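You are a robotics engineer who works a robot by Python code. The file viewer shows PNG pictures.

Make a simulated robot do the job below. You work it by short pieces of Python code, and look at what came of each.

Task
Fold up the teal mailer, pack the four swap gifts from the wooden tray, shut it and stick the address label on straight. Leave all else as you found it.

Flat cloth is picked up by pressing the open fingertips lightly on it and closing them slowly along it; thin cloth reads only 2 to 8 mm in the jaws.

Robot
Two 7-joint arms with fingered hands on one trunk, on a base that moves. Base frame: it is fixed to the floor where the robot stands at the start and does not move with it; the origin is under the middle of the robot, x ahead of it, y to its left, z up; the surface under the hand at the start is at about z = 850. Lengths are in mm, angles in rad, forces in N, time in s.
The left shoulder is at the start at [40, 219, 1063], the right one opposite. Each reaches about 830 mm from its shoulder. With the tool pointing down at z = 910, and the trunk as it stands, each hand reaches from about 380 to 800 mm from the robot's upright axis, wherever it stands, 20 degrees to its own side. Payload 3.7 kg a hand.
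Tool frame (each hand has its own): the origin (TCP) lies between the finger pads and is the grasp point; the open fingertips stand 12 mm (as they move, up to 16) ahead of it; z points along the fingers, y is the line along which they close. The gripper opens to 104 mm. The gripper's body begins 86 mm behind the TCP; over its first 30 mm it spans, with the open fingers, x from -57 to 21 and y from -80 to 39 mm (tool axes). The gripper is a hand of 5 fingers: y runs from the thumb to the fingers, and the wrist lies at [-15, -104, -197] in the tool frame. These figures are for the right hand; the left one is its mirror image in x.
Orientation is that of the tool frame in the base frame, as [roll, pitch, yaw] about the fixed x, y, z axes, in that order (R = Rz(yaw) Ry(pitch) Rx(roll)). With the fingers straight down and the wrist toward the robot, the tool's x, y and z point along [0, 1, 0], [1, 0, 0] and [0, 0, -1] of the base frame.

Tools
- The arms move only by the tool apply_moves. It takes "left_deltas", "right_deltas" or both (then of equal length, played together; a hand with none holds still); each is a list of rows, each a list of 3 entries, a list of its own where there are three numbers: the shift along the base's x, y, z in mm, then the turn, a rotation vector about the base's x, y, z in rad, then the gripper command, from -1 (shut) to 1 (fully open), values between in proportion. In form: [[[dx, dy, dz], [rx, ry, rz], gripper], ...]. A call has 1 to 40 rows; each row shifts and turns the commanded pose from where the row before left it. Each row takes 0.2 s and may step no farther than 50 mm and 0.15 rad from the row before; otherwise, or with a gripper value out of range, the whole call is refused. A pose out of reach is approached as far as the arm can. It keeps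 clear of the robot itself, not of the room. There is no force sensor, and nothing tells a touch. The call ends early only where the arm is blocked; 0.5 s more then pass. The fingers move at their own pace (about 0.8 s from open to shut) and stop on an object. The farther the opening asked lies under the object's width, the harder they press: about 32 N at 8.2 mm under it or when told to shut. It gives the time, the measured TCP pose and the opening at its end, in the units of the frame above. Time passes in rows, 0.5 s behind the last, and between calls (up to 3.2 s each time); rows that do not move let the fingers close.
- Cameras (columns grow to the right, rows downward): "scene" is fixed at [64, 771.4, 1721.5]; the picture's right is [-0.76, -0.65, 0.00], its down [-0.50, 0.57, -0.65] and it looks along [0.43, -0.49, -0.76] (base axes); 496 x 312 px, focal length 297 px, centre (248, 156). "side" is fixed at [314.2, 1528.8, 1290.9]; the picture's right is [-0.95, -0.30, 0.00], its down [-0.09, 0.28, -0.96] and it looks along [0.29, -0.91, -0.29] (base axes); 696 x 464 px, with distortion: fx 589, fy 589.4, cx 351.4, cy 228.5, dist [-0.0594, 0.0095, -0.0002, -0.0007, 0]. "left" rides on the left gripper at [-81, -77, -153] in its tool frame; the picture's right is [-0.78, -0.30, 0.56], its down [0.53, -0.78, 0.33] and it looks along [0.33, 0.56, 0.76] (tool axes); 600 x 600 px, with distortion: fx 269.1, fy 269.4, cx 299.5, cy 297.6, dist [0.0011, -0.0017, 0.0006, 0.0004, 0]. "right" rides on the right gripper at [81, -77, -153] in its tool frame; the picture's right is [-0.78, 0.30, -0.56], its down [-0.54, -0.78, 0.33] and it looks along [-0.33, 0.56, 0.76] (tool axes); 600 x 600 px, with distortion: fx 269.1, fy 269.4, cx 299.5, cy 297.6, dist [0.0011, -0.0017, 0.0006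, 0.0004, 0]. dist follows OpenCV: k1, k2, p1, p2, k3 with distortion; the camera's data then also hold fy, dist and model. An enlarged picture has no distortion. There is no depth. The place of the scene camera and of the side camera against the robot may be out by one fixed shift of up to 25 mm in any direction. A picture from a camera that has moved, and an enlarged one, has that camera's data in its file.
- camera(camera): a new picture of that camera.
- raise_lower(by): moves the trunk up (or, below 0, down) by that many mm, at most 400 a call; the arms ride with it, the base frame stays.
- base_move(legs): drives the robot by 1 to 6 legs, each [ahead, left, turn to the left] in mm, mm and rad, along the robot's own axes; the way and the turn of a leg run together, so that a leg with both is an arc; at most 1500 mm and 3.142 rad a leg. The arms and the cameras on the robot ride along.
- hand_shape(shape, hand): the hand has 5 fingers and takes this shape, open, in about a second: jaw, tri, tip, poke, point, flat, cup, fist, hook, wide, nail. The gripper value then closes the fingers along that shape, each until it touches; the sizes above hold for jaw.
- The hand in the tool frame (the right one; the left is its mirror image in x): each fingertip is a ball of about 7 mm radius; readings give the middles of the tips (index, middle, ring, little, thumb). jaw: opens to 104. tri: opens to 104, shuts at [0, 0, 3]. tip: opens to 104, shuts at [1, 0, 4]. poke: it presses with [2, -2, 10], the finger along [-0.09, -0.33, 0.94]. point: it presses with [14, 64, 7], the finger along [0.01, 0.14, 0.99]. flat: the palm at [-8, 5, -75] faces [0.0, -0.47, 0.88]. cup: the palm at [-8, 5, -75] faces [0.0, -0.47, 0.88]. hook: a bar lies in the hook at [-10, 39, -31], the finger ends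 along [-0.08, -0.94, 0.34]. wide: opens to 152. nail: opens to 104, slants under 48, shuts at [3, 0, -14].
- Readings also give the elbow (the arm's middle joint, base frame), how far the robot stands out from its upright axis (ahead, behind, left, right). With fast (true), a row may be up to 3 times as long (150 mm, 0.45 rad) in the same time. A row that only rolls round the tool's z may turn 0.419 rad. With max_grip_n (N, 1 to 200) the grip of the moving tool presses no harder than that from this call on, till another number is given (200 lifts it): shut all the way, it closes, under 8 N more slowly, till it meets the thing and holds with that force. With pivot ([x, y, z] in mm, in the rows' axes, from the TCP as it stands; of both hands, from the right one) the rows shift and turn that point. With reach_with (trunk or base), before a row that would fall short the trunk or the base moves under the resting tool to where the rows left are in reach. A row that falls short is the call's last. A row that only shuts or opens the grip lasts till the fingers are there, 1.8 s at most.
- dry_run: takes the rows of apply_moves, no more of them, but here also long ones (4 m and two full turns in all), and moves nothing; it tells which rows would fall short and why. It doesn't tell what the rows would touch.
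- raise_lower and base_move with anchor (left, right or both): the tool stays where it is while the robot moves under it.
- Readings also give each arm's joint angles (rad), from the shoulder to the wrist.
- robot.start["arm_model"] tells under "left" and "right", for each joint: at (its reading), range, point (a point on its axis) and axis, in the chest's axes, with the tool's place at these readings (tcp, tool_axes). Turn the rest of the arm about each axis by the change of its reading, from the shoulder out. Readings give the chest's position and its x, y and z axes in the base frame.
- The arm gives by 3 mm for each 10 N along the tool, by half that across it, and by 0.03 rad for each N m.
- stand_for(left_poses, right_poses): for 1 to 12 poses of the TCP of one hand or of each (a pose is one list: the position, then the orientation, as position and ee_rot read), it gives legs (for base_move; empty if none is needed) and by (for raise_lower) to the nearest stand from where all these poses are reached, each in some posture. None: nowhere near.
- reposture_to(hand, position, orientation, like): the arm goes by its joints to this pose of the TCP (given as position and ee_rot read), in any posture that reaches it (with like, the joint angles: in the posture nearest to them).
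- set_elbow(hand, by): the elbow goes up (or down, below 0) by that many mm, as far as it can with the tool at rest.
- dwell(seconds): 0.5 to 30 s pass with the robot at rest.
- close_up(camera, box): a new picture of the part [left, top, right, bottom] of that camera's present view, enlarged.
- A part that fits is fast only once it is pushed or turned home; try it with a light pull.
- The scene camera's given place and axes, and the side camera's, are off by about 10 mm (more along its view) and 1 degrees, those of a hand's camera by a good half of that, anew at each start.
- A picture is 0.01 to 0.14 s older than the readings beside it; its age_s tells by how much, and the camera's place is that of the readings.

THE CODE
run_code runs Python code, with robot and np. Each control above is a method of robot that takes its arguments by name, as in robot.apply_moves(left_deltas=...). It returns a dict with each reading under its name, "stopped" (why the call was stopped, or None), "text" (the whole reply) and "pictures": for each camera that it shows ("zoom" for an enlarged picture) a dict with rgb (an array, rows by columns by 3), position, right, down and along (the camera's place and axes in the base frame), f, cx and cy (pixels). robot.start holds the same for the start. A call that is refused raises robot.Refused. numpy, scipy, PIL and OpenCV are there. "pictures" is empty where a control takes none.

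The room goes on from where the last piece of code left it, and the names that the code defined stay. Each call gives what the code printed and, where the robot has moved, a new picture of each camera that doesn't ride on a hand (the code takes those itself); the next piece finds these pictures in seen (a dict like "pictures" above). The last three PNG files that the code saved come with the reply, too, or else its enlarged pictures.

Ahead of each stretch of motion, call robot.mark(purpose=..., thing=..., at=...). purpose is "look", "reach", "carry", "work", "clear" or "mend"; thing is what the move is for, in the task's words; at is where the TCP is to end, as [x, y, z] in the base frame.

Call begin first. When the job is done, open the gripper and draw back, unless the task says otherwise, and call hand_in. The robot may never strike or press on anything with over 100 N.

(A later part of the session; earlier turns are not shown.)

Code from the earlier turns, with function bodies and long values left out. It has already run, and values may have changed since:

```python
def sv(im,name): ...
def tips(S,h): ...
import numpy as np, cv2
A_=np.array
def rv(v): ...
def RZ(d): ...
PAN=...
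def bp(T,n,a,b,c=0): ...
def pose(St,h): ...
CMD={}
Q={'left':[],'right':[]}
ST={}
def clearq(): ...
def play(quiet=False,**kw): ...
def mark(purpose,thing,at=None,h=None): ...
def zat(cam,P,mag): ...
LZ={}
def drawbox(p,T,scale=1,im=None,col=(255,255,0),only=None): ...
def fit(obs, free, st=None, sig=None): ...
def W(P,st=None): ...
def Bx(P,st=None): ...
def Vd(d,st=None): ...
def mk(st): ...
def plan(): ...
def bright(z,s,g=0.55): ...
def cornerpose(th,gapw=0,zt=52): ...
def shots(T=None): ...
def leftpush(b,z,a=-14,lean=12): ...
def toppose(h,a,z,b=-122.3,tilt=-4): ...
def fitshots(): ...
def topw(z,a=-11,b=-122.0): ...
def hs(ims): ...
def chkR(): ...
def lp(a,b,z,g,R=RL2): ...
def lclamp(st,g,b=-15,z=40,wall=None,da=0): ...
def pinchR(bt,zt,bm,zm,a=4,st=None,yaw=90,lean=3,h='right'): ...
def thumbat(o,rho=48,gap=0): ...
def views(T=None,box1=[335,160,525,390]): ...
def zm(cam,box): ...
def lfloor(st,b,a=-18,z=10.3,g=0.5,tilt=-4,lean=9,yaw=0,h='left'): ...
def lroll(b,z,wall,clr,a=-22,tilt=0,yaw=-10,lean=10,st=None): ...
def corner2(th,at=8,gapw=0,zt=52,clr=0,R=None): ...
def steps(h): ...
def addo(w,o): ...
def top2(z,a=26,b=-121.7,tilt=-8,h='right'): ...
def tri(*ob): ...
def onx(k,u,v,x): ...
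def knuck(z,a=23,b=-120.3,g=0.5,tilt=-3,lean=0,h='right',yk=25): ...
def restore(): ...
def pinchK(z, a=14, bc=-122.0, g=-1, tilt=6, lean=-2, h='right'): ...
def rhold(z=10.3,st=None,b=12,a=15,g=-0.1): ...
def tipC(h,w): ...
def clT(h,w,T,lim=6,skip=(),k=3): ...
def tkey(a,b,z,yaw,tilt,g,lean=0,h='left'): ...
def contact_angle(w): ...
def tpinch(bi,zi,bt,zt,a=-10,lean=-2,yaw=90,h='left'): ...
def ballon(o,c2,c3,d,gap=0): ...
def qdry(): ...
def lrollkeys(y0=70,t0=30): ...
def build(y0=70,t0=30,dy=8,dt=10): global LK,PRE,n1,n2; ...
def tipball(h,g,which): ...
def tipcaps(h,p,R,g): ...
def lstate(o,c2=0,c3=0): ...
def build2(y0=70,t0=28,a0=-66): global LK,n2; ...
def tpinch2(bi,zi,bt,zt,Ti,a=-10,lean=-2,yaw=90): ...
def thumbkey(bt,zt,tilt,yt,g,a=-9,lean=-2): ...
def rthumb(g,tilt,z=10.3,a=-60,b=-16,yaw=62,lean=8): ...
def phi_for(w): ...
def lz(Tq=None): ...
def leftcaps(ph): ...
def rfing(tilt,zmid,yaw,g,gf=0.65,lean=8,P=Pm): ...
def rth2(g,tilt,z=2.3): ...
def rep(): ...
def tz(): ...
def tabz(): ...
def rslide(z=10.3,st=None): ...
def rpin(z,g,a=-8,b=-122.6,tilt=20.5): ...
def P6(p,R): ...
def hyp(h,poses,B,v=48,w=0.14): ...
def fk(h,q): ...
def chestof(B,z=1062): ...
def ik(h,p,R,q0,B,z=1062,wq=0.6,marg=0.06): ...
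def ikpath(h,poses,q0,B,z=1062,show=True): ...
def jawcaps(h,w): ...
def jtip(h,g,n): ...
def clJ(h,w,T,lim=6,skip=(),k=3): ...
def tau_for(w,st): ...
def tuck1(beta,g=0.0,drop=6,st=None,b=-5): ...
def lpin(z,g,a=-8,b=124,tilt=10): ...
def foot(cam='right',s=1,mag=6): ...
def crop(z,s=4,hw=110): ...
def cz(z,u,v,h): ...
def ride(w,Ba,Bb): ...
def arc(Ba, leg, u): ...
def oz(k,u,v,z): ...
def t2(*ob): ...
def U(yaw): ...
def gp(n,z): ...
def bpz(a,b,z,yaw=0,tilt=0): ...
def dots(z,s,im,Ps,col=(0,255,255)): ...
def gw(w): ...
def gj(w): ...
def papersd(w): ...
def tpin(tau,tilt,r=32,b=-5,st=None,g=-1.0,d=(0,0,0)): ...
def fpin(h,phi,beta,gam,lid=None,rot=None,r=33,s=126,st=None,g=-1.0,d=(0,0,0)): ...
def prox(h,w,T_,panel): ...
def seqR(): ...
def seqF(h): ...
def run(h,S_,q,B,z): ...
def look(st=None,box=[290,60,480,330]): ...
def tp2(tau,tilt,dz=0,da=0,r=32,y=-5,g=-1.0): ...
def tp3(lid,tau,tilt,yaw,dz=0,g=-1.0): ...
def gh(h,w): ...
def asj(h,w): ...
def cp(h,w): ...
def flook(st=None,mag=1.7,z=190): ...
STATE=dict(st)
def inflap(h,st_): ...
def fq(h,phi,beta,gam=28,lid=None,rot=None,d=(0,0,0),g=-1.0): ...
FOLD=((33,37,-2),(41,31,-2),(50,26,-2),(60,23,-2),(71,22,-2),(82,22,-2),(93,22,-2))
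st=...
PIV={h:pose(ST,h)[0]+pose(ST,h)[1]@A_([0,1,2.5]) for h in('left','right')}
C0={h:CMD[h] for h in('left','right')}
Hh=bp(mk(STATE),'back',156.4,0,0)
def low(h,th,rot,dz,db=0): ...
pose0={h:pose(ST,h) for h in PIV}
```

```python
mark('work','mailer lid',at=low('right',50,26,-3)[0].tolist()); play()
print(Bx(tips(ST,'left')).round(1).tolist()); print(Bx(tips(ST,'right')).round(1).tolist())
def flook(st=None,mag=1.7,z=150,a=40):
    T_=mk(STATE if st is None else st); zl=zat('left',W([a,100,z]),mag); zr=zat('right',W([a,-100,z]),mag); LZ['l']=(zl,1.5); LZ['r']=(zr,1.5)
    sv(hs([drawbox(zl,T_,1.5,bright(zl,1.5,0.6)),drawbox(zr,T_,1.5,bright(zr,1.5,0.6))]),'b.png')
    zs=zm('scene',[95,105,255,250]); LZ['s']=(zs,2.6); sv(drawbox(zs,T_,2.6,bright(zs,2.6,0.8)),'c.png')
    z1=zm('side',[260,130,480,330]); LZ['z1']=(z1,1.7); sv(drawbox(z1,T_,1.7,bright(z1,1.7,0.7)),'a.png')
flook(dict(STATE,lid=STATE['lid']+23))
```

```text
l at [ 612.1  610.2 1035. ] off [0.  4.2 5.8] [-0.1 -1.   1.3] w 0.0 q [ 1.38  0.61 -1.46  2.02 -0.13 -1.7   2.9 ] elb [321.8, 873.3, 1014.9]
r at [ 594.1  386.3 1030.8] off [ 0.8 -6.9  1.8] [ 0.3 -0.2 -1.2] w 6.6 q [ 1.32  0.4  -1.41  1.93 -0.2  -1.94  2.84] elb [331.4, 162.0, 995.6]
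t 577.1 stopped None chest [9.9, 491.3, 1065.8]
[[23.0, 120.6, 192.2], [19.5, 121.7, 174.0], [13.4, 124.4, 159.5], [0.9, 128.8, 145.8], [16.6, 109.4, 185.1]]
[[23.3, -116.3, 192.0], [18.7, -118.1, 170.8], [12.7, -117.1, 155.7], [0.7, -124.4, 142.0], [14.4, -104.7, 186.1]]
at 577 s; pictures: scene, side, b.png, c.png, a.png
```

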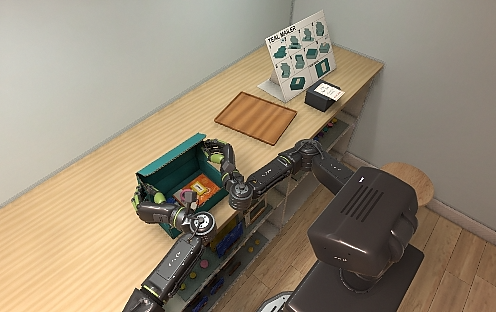

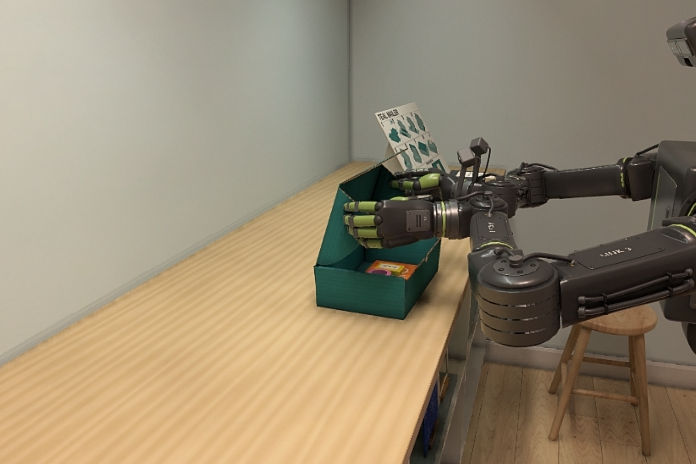

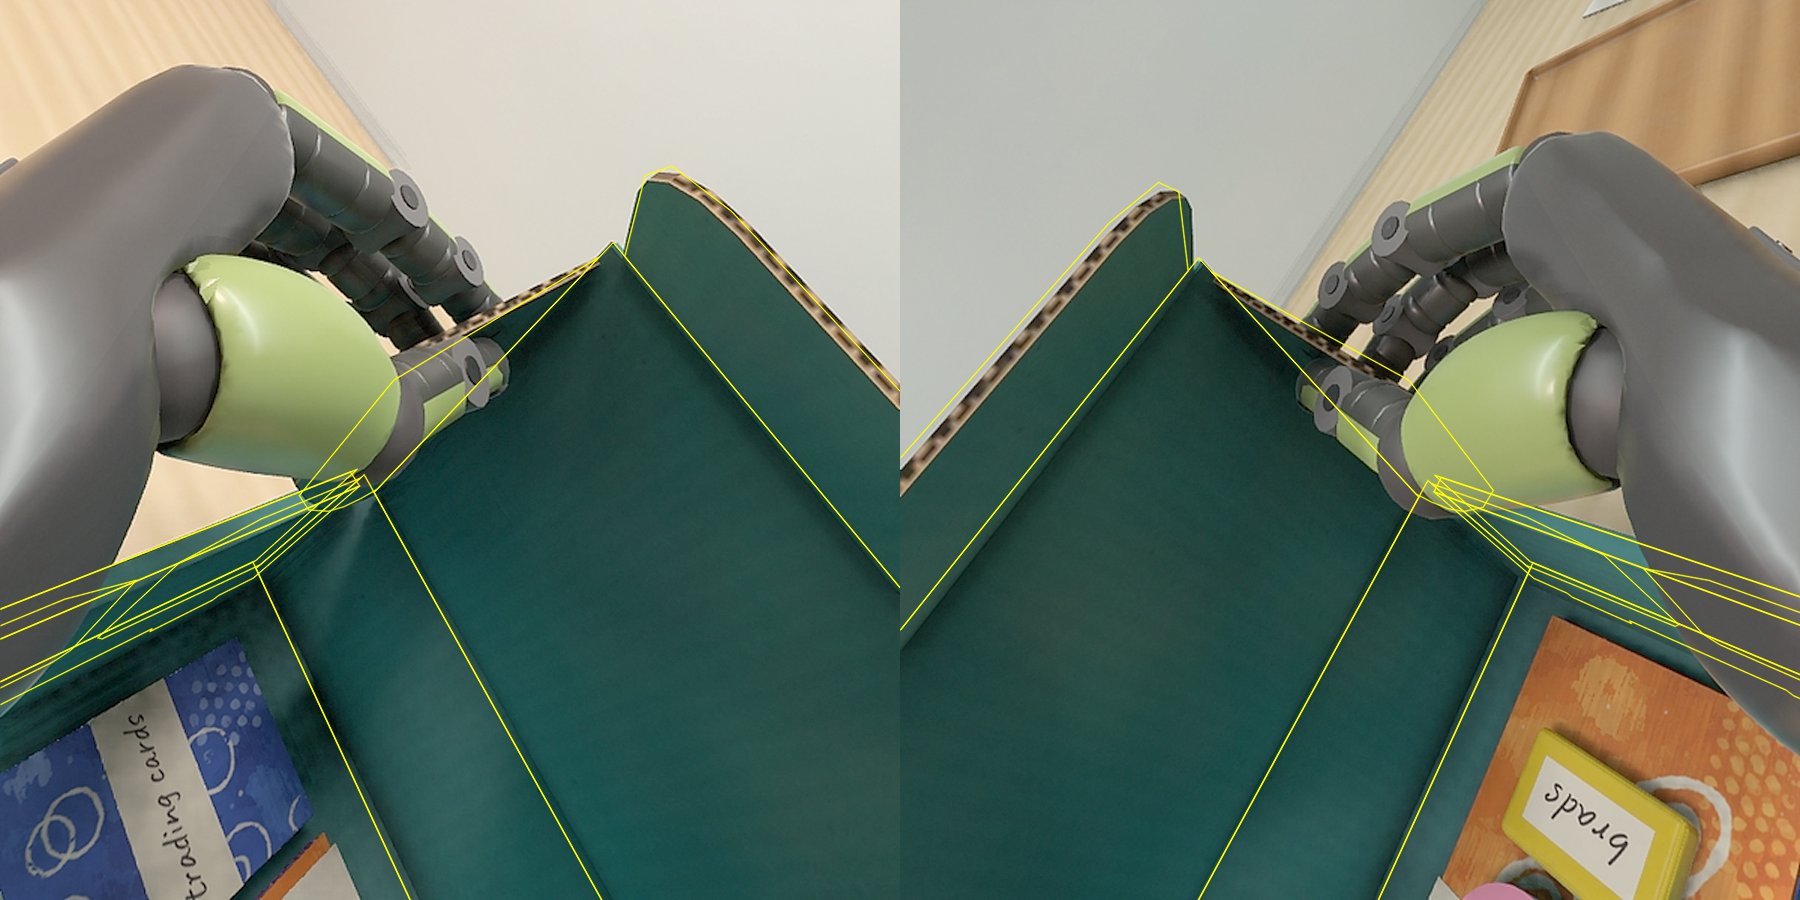

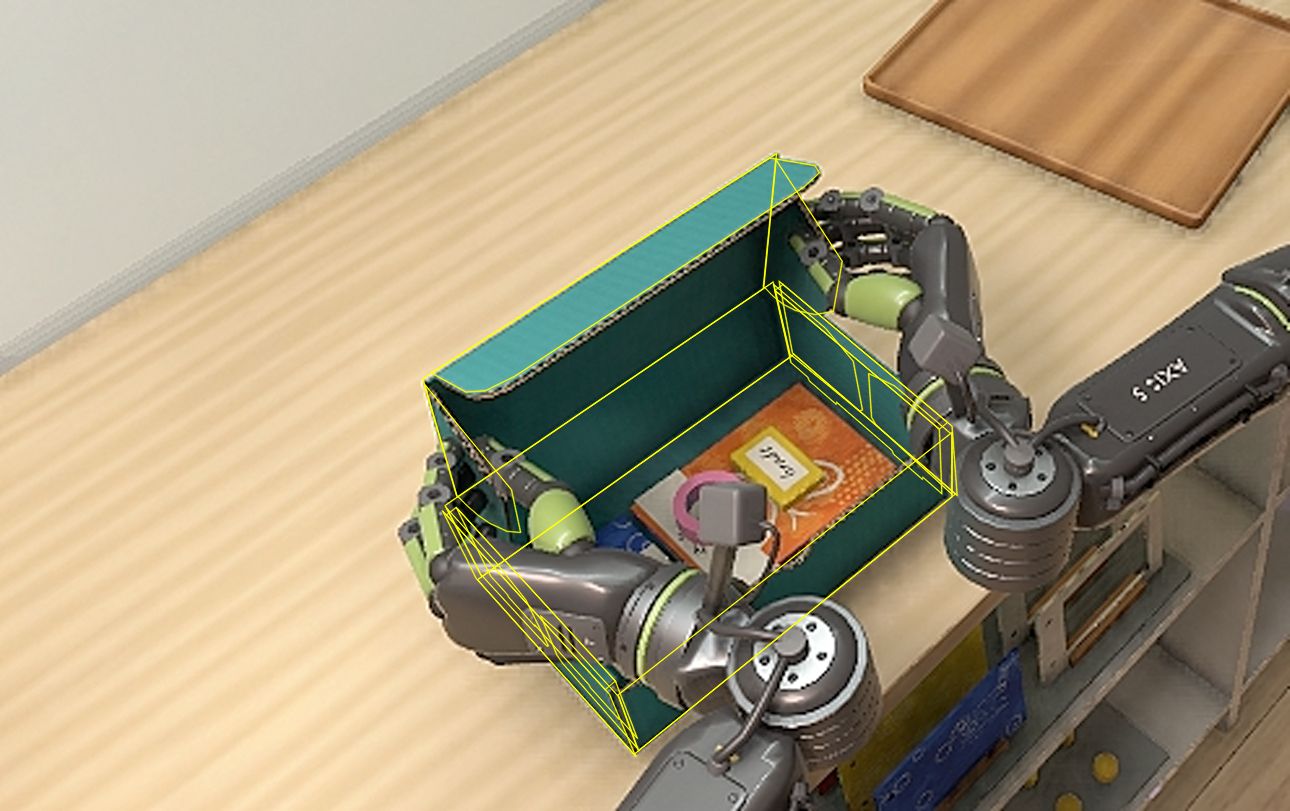

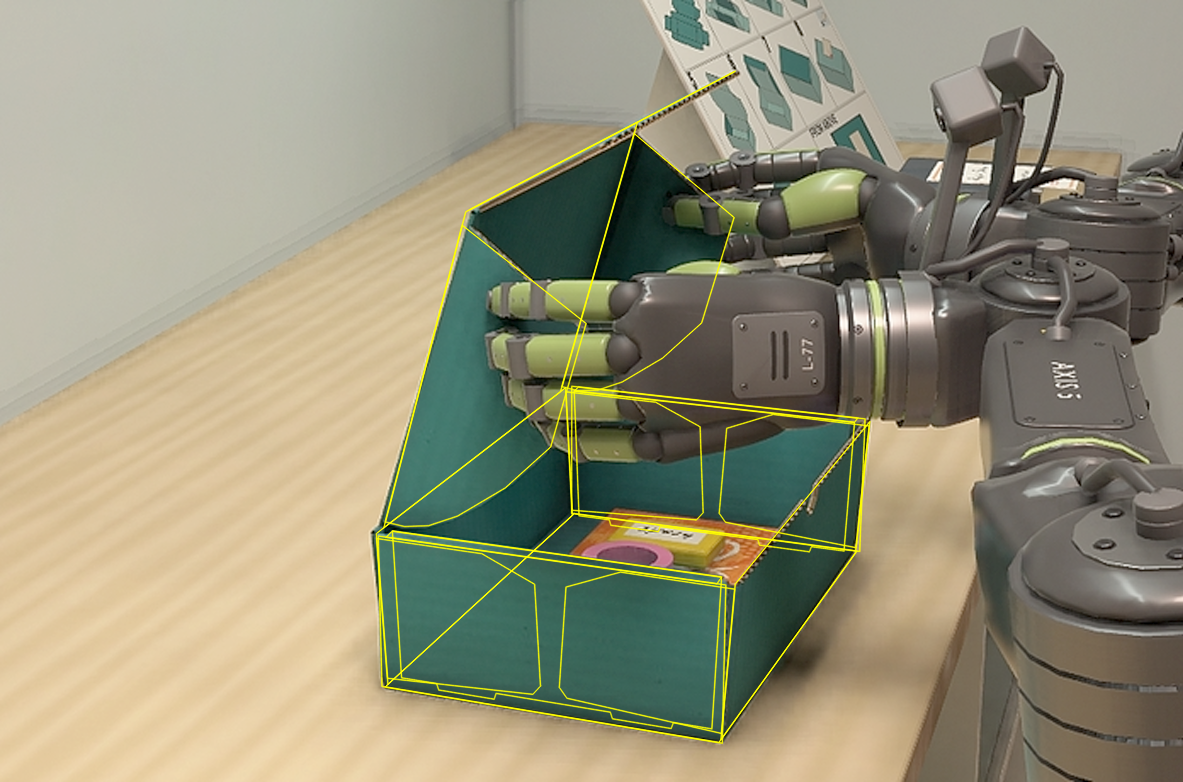

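```python
clearq()
for th,rot,dz,db in ((28,22,-5,0.7),(33,23,-4.5,1),(38,23.5,-4,1),(43,24,-3.5,1),(47,24,-3,0.5),(50.5,24,-3,0)):
    for h in PIV: Q[h].append(low(h,th,rot,dz,db if h=='left' else 0))
print(steps('right'),steps('left'),qdry())
s_=dict(STATE,lid=STATE['lid']+50.5)
for h in PIV: w=Q[h][-1]; print(clJ(h,(w[0]+pose(ST,h)[0]-CMD[h][0],w[1],-0.94),mk(s_),lim=25,k=4,skip=('flR','flL')))
```

```text
(np.float64(11.024427836270373), np.float64(0.017453292519943302)) (np.float64(11.015023887537087), np.float64(0.017453292519943344)) every row is in reach
[(17.6, 'index', 'lid'), (22.9, 'little', 'spL'), (23.8, 'little', 'outL')]
[(15.8, 'little', 'spR'), (17.0, 'little', 'outR'), (18.8, 'littleD', 'spR'), (19.0, 'little', 'inR')]
at 577 s; pictures: scene, side
```

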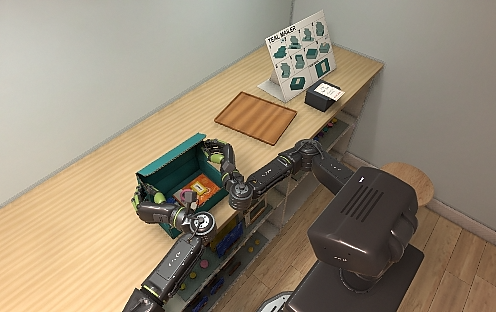

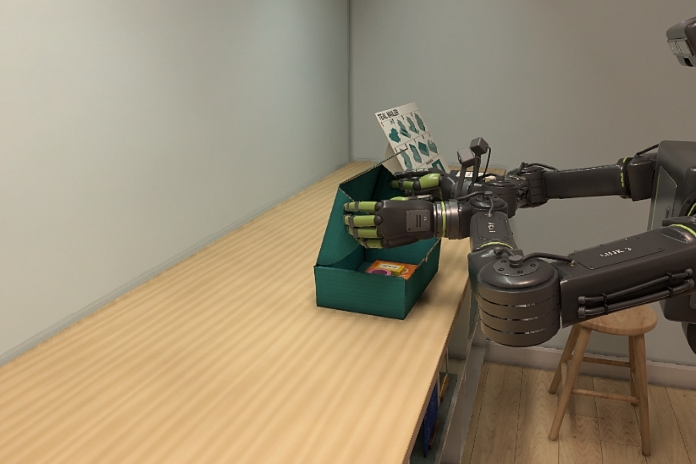

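```python
play()
print(Bx(tips(ST,'left')).round(1).tolist()); print(Bx(tips(ST,'right')).round(1).tolist())
flook(dict(STATE,lid=STATE['lid']+50.5),z=120,a=0)
```

```text
l at [570.1 611.3 993.9] off [1.2 2.1 5.6] [-0.5 -1.2  1.2] w 0.0 q [ 1.11  0.62 -1.38  2.13 -0.42 -1.75  2.86] elb [298.2, 871.5, 951.6]
r at [548.9 390.5 990.9] off [-1.3 -5.9  3.2] [ 0.4 -0.6 -1.1] w 6.9 q [ 1.08  0.39 -1.37  2.04 -0.52 -1.99  2.77] elb [307.3, 164.8, 927.1]
t 578.8 stopped None chest [10.0, 491.7, 1066.3]
[[-19.0, 118.9, 150.2], [-20.0, 120.0, 135.0], [-27.1, 122.3, 118.2], [-38.8, 126.5, 103.8], [-25.8, 108.2, 143.6]]
[[-24.1, -116.4, 147.7], [-26.1, -117.2, 131.2], [-31.1, -116.2, 115.7], [-42.4, -123.6, 101.3], [-31.3, -104.7, 141.0]]
at 579 s; pictures: scene, side, b.png, c.png, a.png
```

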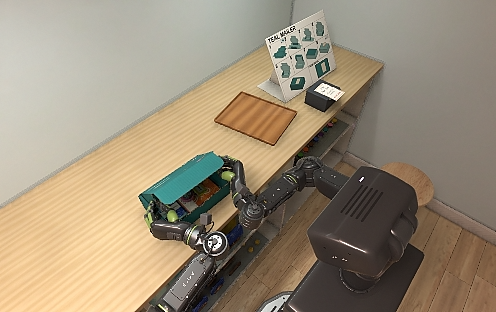

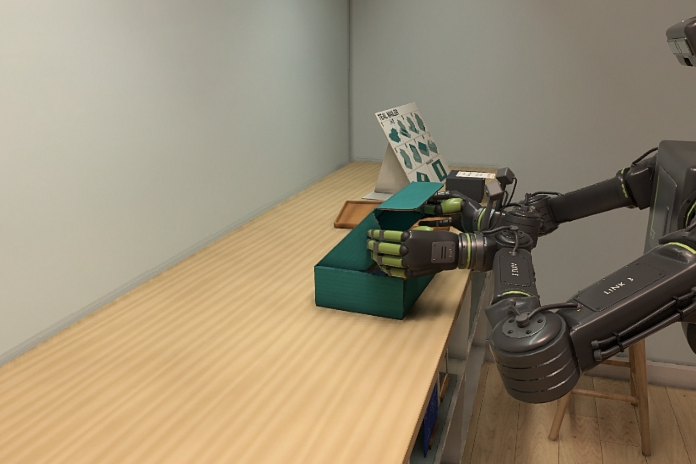

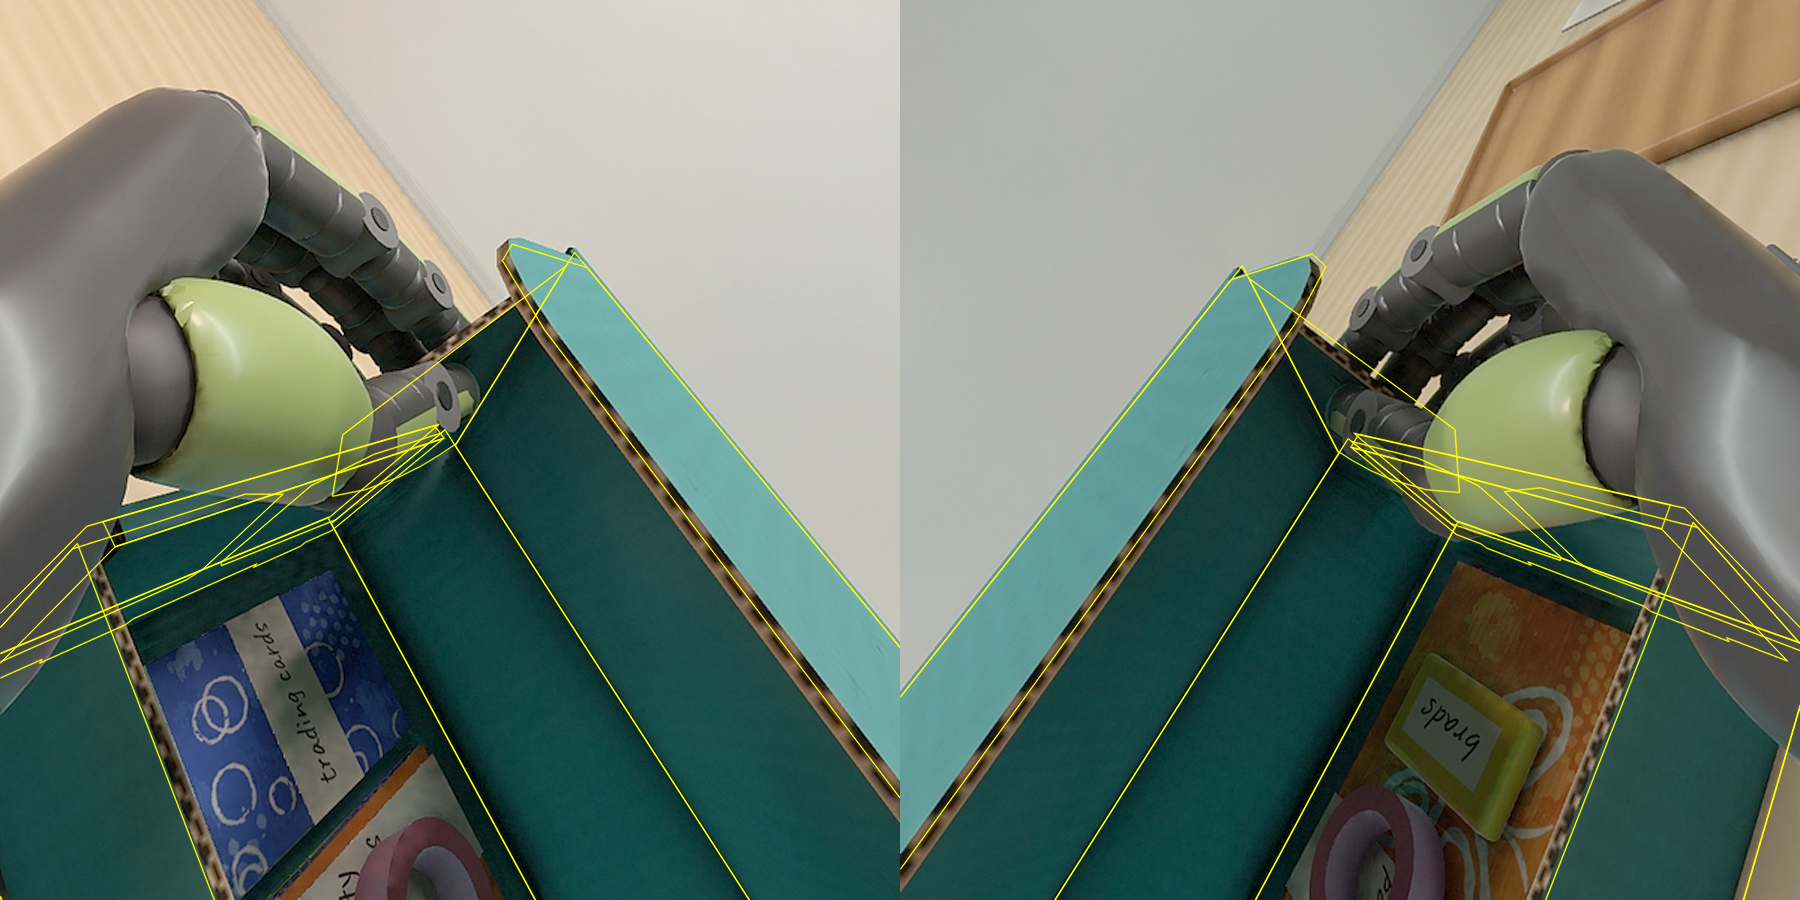

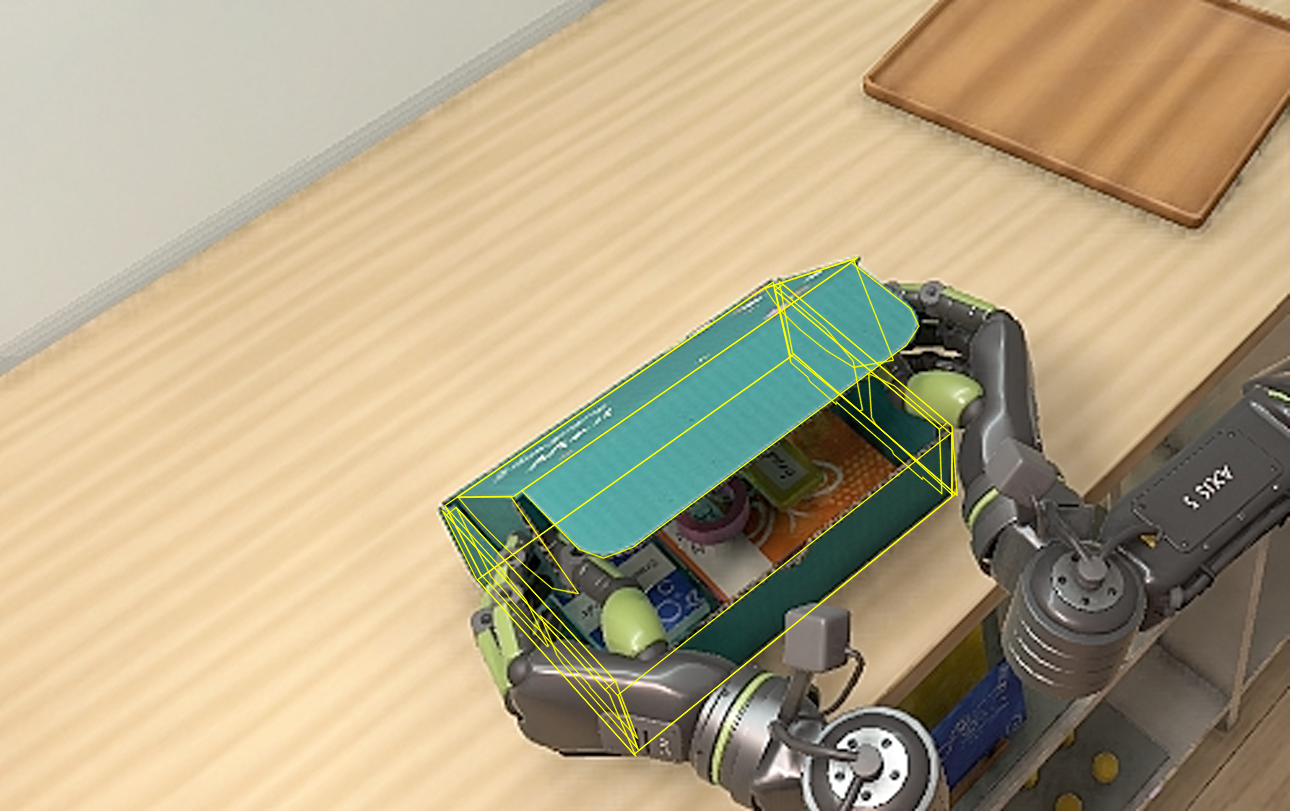

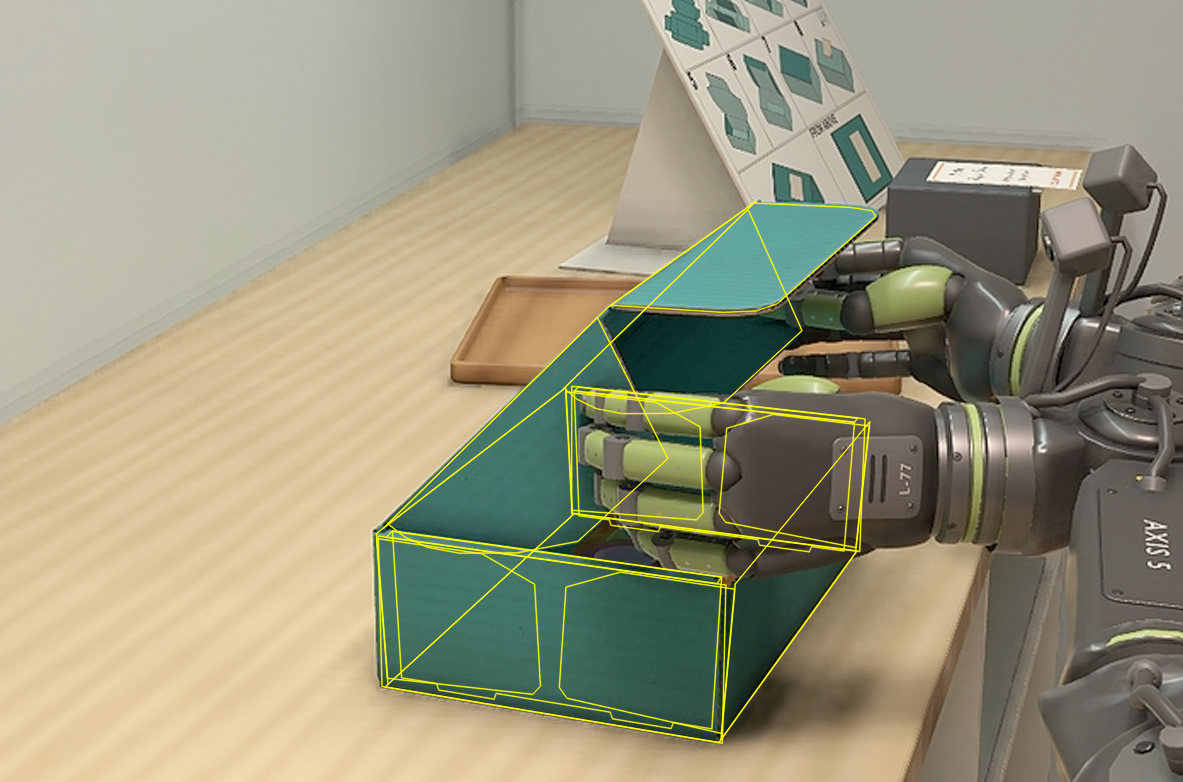

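```python
clearq()
for th,rot,dz,db in ((52.5,24,-3,0),(54.5,24,-2.5,-2),(54.5,24,-2,-5.5),(54.5,24,-2,-8.5)):
    for h in PIV:
        w=low(h,th,rot,dz,db*(0.88 if h=='left' else 1.05)); sg=1 if h=='left' else -1
        Q[h].append((w[0],RZ(sg*db*0.35)@w[1],w[2]))
print(steps('right'),steps('left'),qdry()); play()
print(Bx(tips(ST,'left')).round(1).tolist()); print(Bx(tips(ST,'right')).round(1).tolist())
flook(dict(STATE,lid=STATE['lid']+54.5,flL=89,flR=89),z=120,a=0)
```

```text
(np.float64(4.583301333922968), np.float64(0.02138028333693054)) (np.float64(4.49535126897241), np.float64(0.02138028333693058)) every row is in reach
l at [565.2 616.9 982.7] off [ 0.1 -0.   1.3] [-0.8 -0.8  0.7] w 0.0 q [ 0.98  0.67 -1.26  2.17 -0.46 -1.62  2.81] elb [275.9, 887.8, 927.6]
r at [545.1 384.1 980.9] off [-0.  -3.7  0.1] [ 0.5 -0.  -0.5] w 6.0 q [ 0.95  0.43 -1.27  2.1  -0.58 -1.87  2.71] elb [285.7, 150.1, 898.2]
t 580.1 stopped None chest [10.4, 491.7, 1065.9]
[[-25.3, 123.1, 139.4], [-25.7, 124.3, 124.2], [-32.1, 126.3, 107.1], [-43.6, 132.4, 92.6], [-30.9, 112.8, 132.2]]
[[-27.8, -119.2, 144.2], [-30.4, -122.2, 121.4], [-33.6, -122.4, 104.8], [-45.0, -130.9, 91.4], [-34.0, -109.2, 132.8]]
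at 580 s; pictures: scene, side, b.png, c.png, a.png
```

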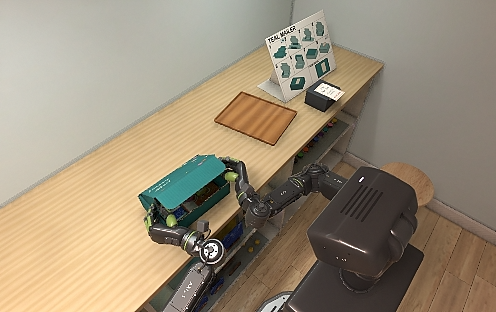

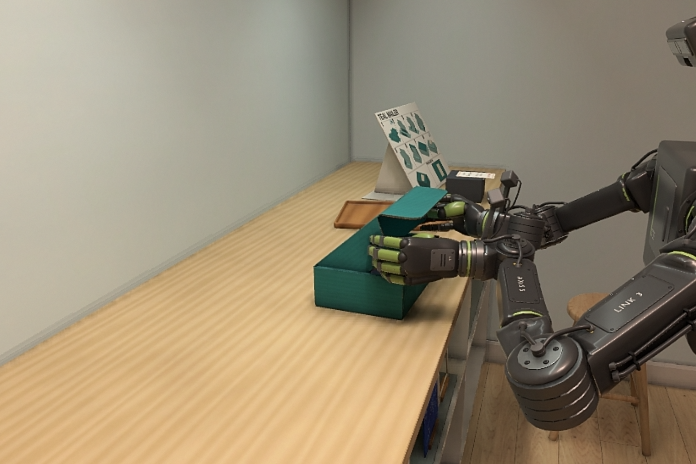

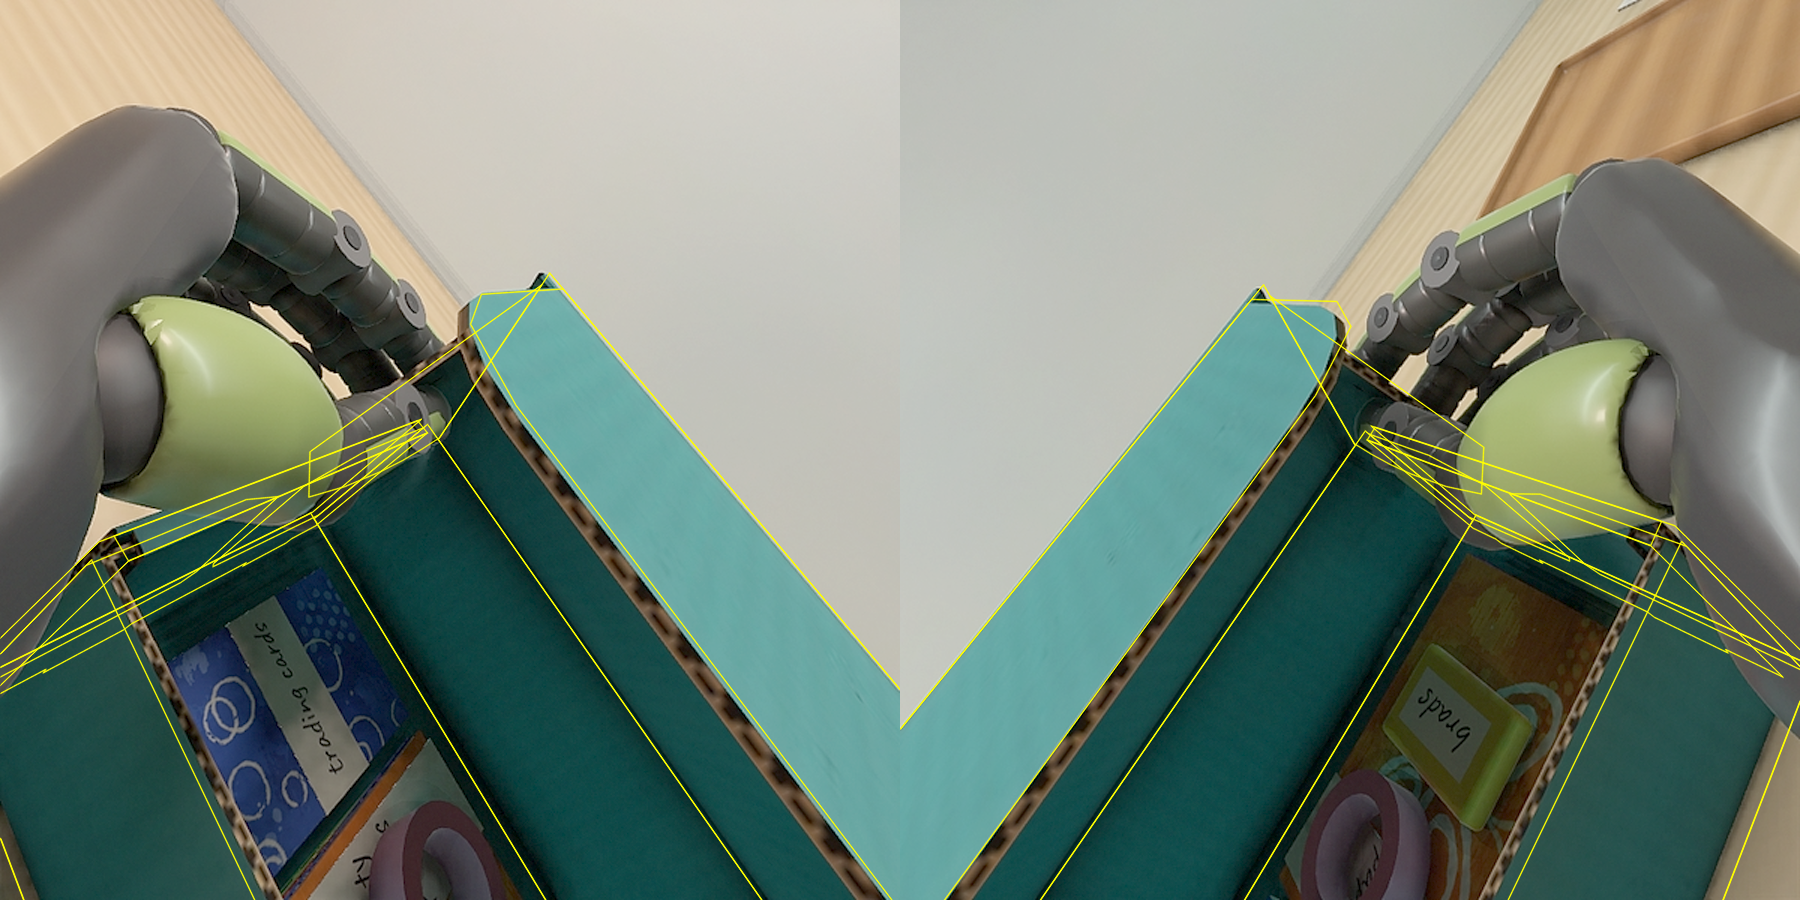

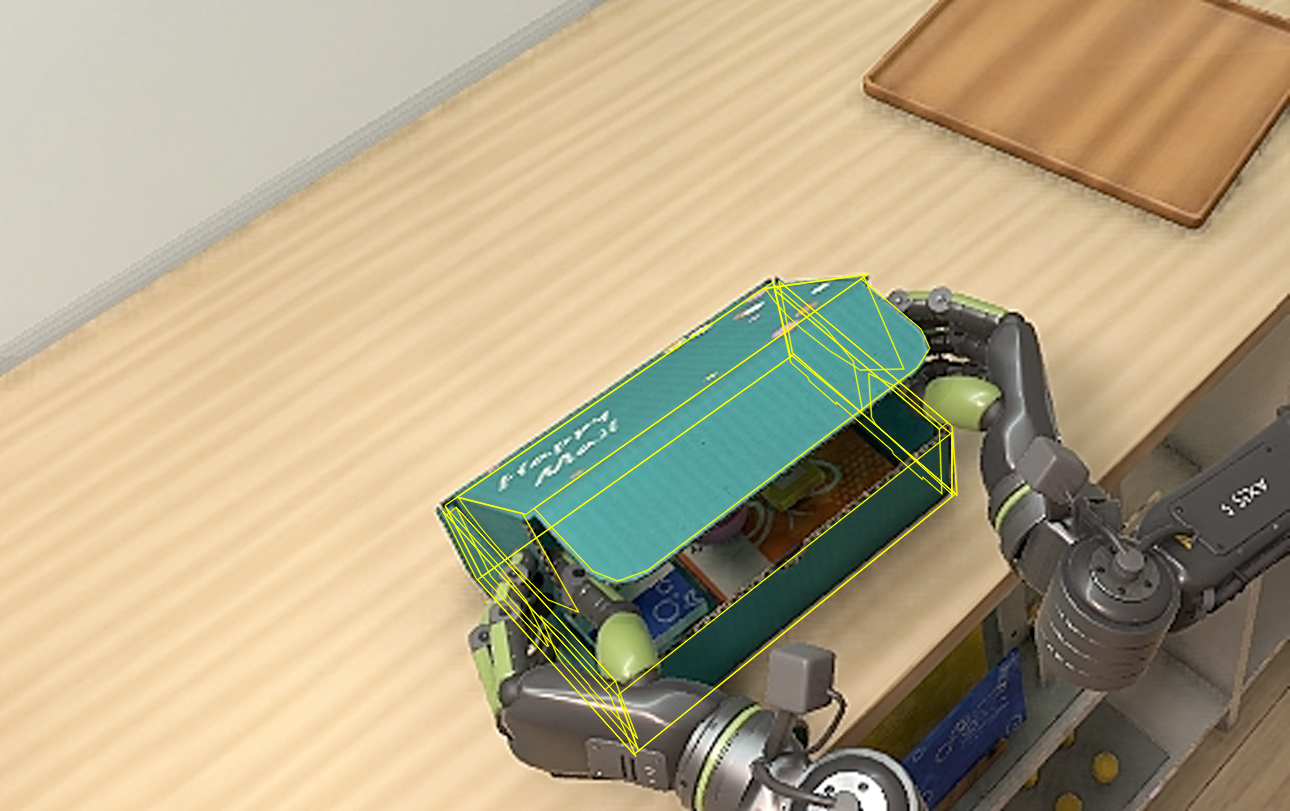

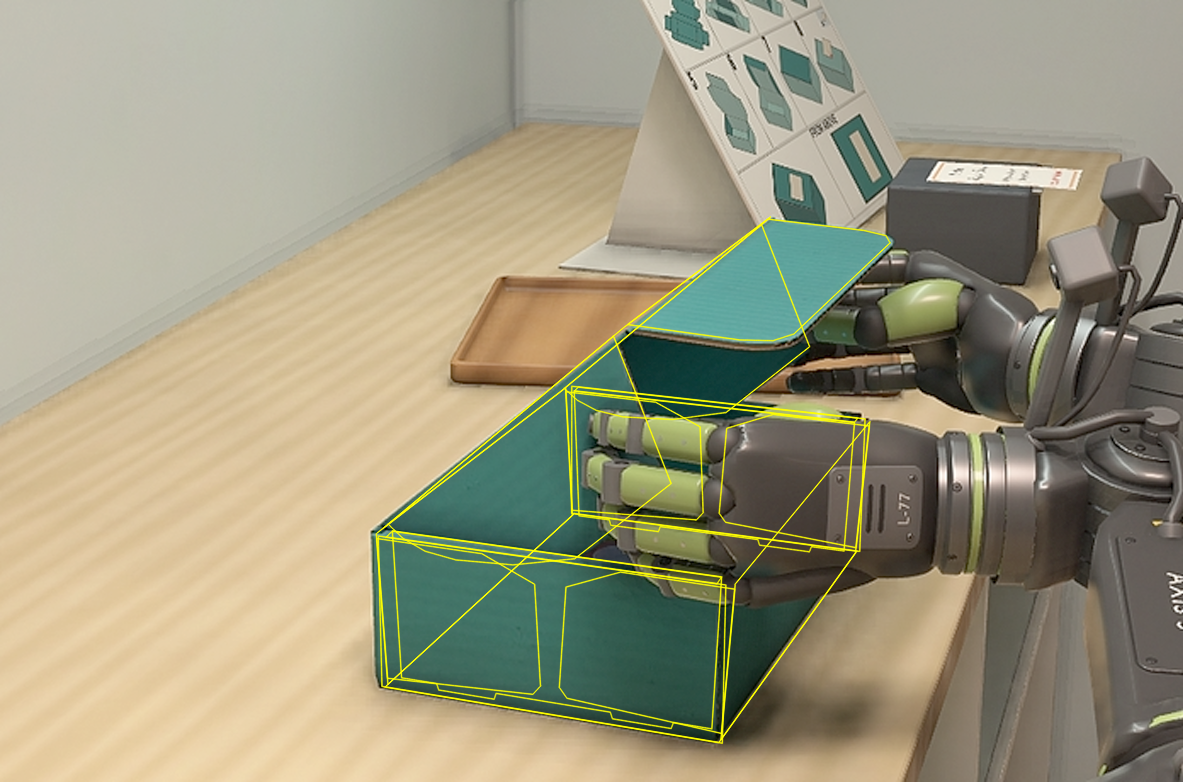

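```python
import inspect
STATE['lid']=50.4; STATE['flL']=89; STATE['flR']=89
print(STATE)
print(CMD)
print(PAN)
o=look(STATE)
```

```text
{'x': 587.0747589093136, 'y': 495.4183255817362, 'z': 851.0, 'yaw': -4.244033247846126, 'tilt': 0, 'roll': 0, 'back': 86.91328271286525, 'lid': 50.4, 'flR': 89, 'flL': 89, 'front': 86.25526184991601, 'feL': 90, 'feR': 90, 'beR': 90, 'beL': 90, 'outR': 90, 'spR': 93, 'inR': 87, 'outL': 90, 'spL': 85, 'inL': 95, 'tuck': 44.76720604905114}
{'left': (array([565.07, 616.94, 981.42]), array([[-0.02,  0.43,  0.9 ],
       [ 0.16,  0.89, -0.42],
       [-0.99,  0.14, -0.09]]), -1.0), 'right': (array([545.14, 387.82, 980.85]), array([[ 0.05,  0.26,  0.96],
       [ 0.15, -0.96,  0.25],
       [ 0.99,  0.13, -0.09]]), -1.0)}
{'floor': (None, None, None, [(-81.4, -125.7), (81.4, -125.7), (81.4, 125.7), (-81.4, 125.7)]), 'front': ('floor', (-81.4, 0), (0, 1), [(-81.4, -122.6), (-156.4, -122.6), (-156.4, 122.6), (-81.4, 122.6)]), 'back': ('floor', (81.4, 0), (0, -1), [(81.4, -122.6), (156.4, -122.6), (156.4, 122.6), (81.4, 122.6)]), 'lid': ('back', (156.4, 0), (0, -1), [(156.4, -114.5), (315.4, -114.5), (315.4, 114.5), (156.4, 114.5)]), 'tuck': ('lid', (315.4, 0), (0, -1), [(315.4, -109.5), (366, -109.5), (379, -104), (384.3, -90), (384.3, 90), (379, 104), (366, 109.5), (315.4, 109.5)]), 'feL': ('front', (0, 122.6), (1, 0), [(-84.5, 122.6), (-84.5, 196), (-89, 200), (-138.5, 200), (-151, 175), (-154, 122.6)]), 'beL': ('back', (0, 122.6), (1, 0), [(84.5, 122.6), (84.5, 196), (89, 200), (138.5, 200), (151, 175), (154, 122.6)]), 'outL': ('floor', (0, 125.7), (1, 0), [(-83, 125.7), (-83, 200.8), (83, 200.8), (83, 125.7)]), 'spL': ('outL', (0, 200.8), (1, 0), [(-79, 200.8), (-79, 207.6), (79, 207.6), (79, 200.8)]), 'inL': ('spL', (0, 207.6), (1, 0), [(-79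, 207.6), (-76, 280.6), (-58, 280.6), (-57, 283.7), (-29, 283.7), (-28, 280.6), (28, 280.6), (29, 283.7), (57, 283.7), (58, 280.6), (76, 280.6), (79, 207.6)]), 'flL': ('lid', (0, 114.5), (1, 0), [(159.5, 114.5), (161, 124), (166, 135), (176, 147), (198, 165), (225, 180), (286, 180), (309, 114.5)]), 'feR': ('front', (0, -122.6), (-1, 0), [(-84.5, -122.6), (-84.5, -196), (-89, -200), (-138.5, -200), (-151, -175), (-154, -122.6)]), 'beR': ('back', (0, -122.6), (-1, 0), [(84.5, -122.6), (84.5, -196), (89, -200), (138.5, -200), (151, -175), (154, -122.6)]), 'outR': ('floor', (0, -125.7), (-1, 0), [(-83, -125.7), (-83, -200.8), (83, -200.8), (83, -125.7)]), 'spR': ('outR', (0, -200.8), (-1, 0), [(-79, -200.8), (-79, -207.6), (79, -207.6), (79, -200.8)]), 'inR': ('spR', (0, -207.6), (-1, 0), [(-79, -207.6), (-76, -280.6), (-58, -280.6), (-57, -283.7), (-29, -283.7), (-28, -280.6), (28, -280.6), (29, -283.7), (57, -283.7), (58, -280.6), (76, -280.6), (79, -207.6)]), 'flR': ('lid', (0, -114.5), (-1, 0), [(159.5, -114.5), (161, -124), (166, -135), (176, -147), (198, -165), (225, -180), (286, -180), (309, -114.5)])}
at 580 s; pictures: a.png, b.png
```

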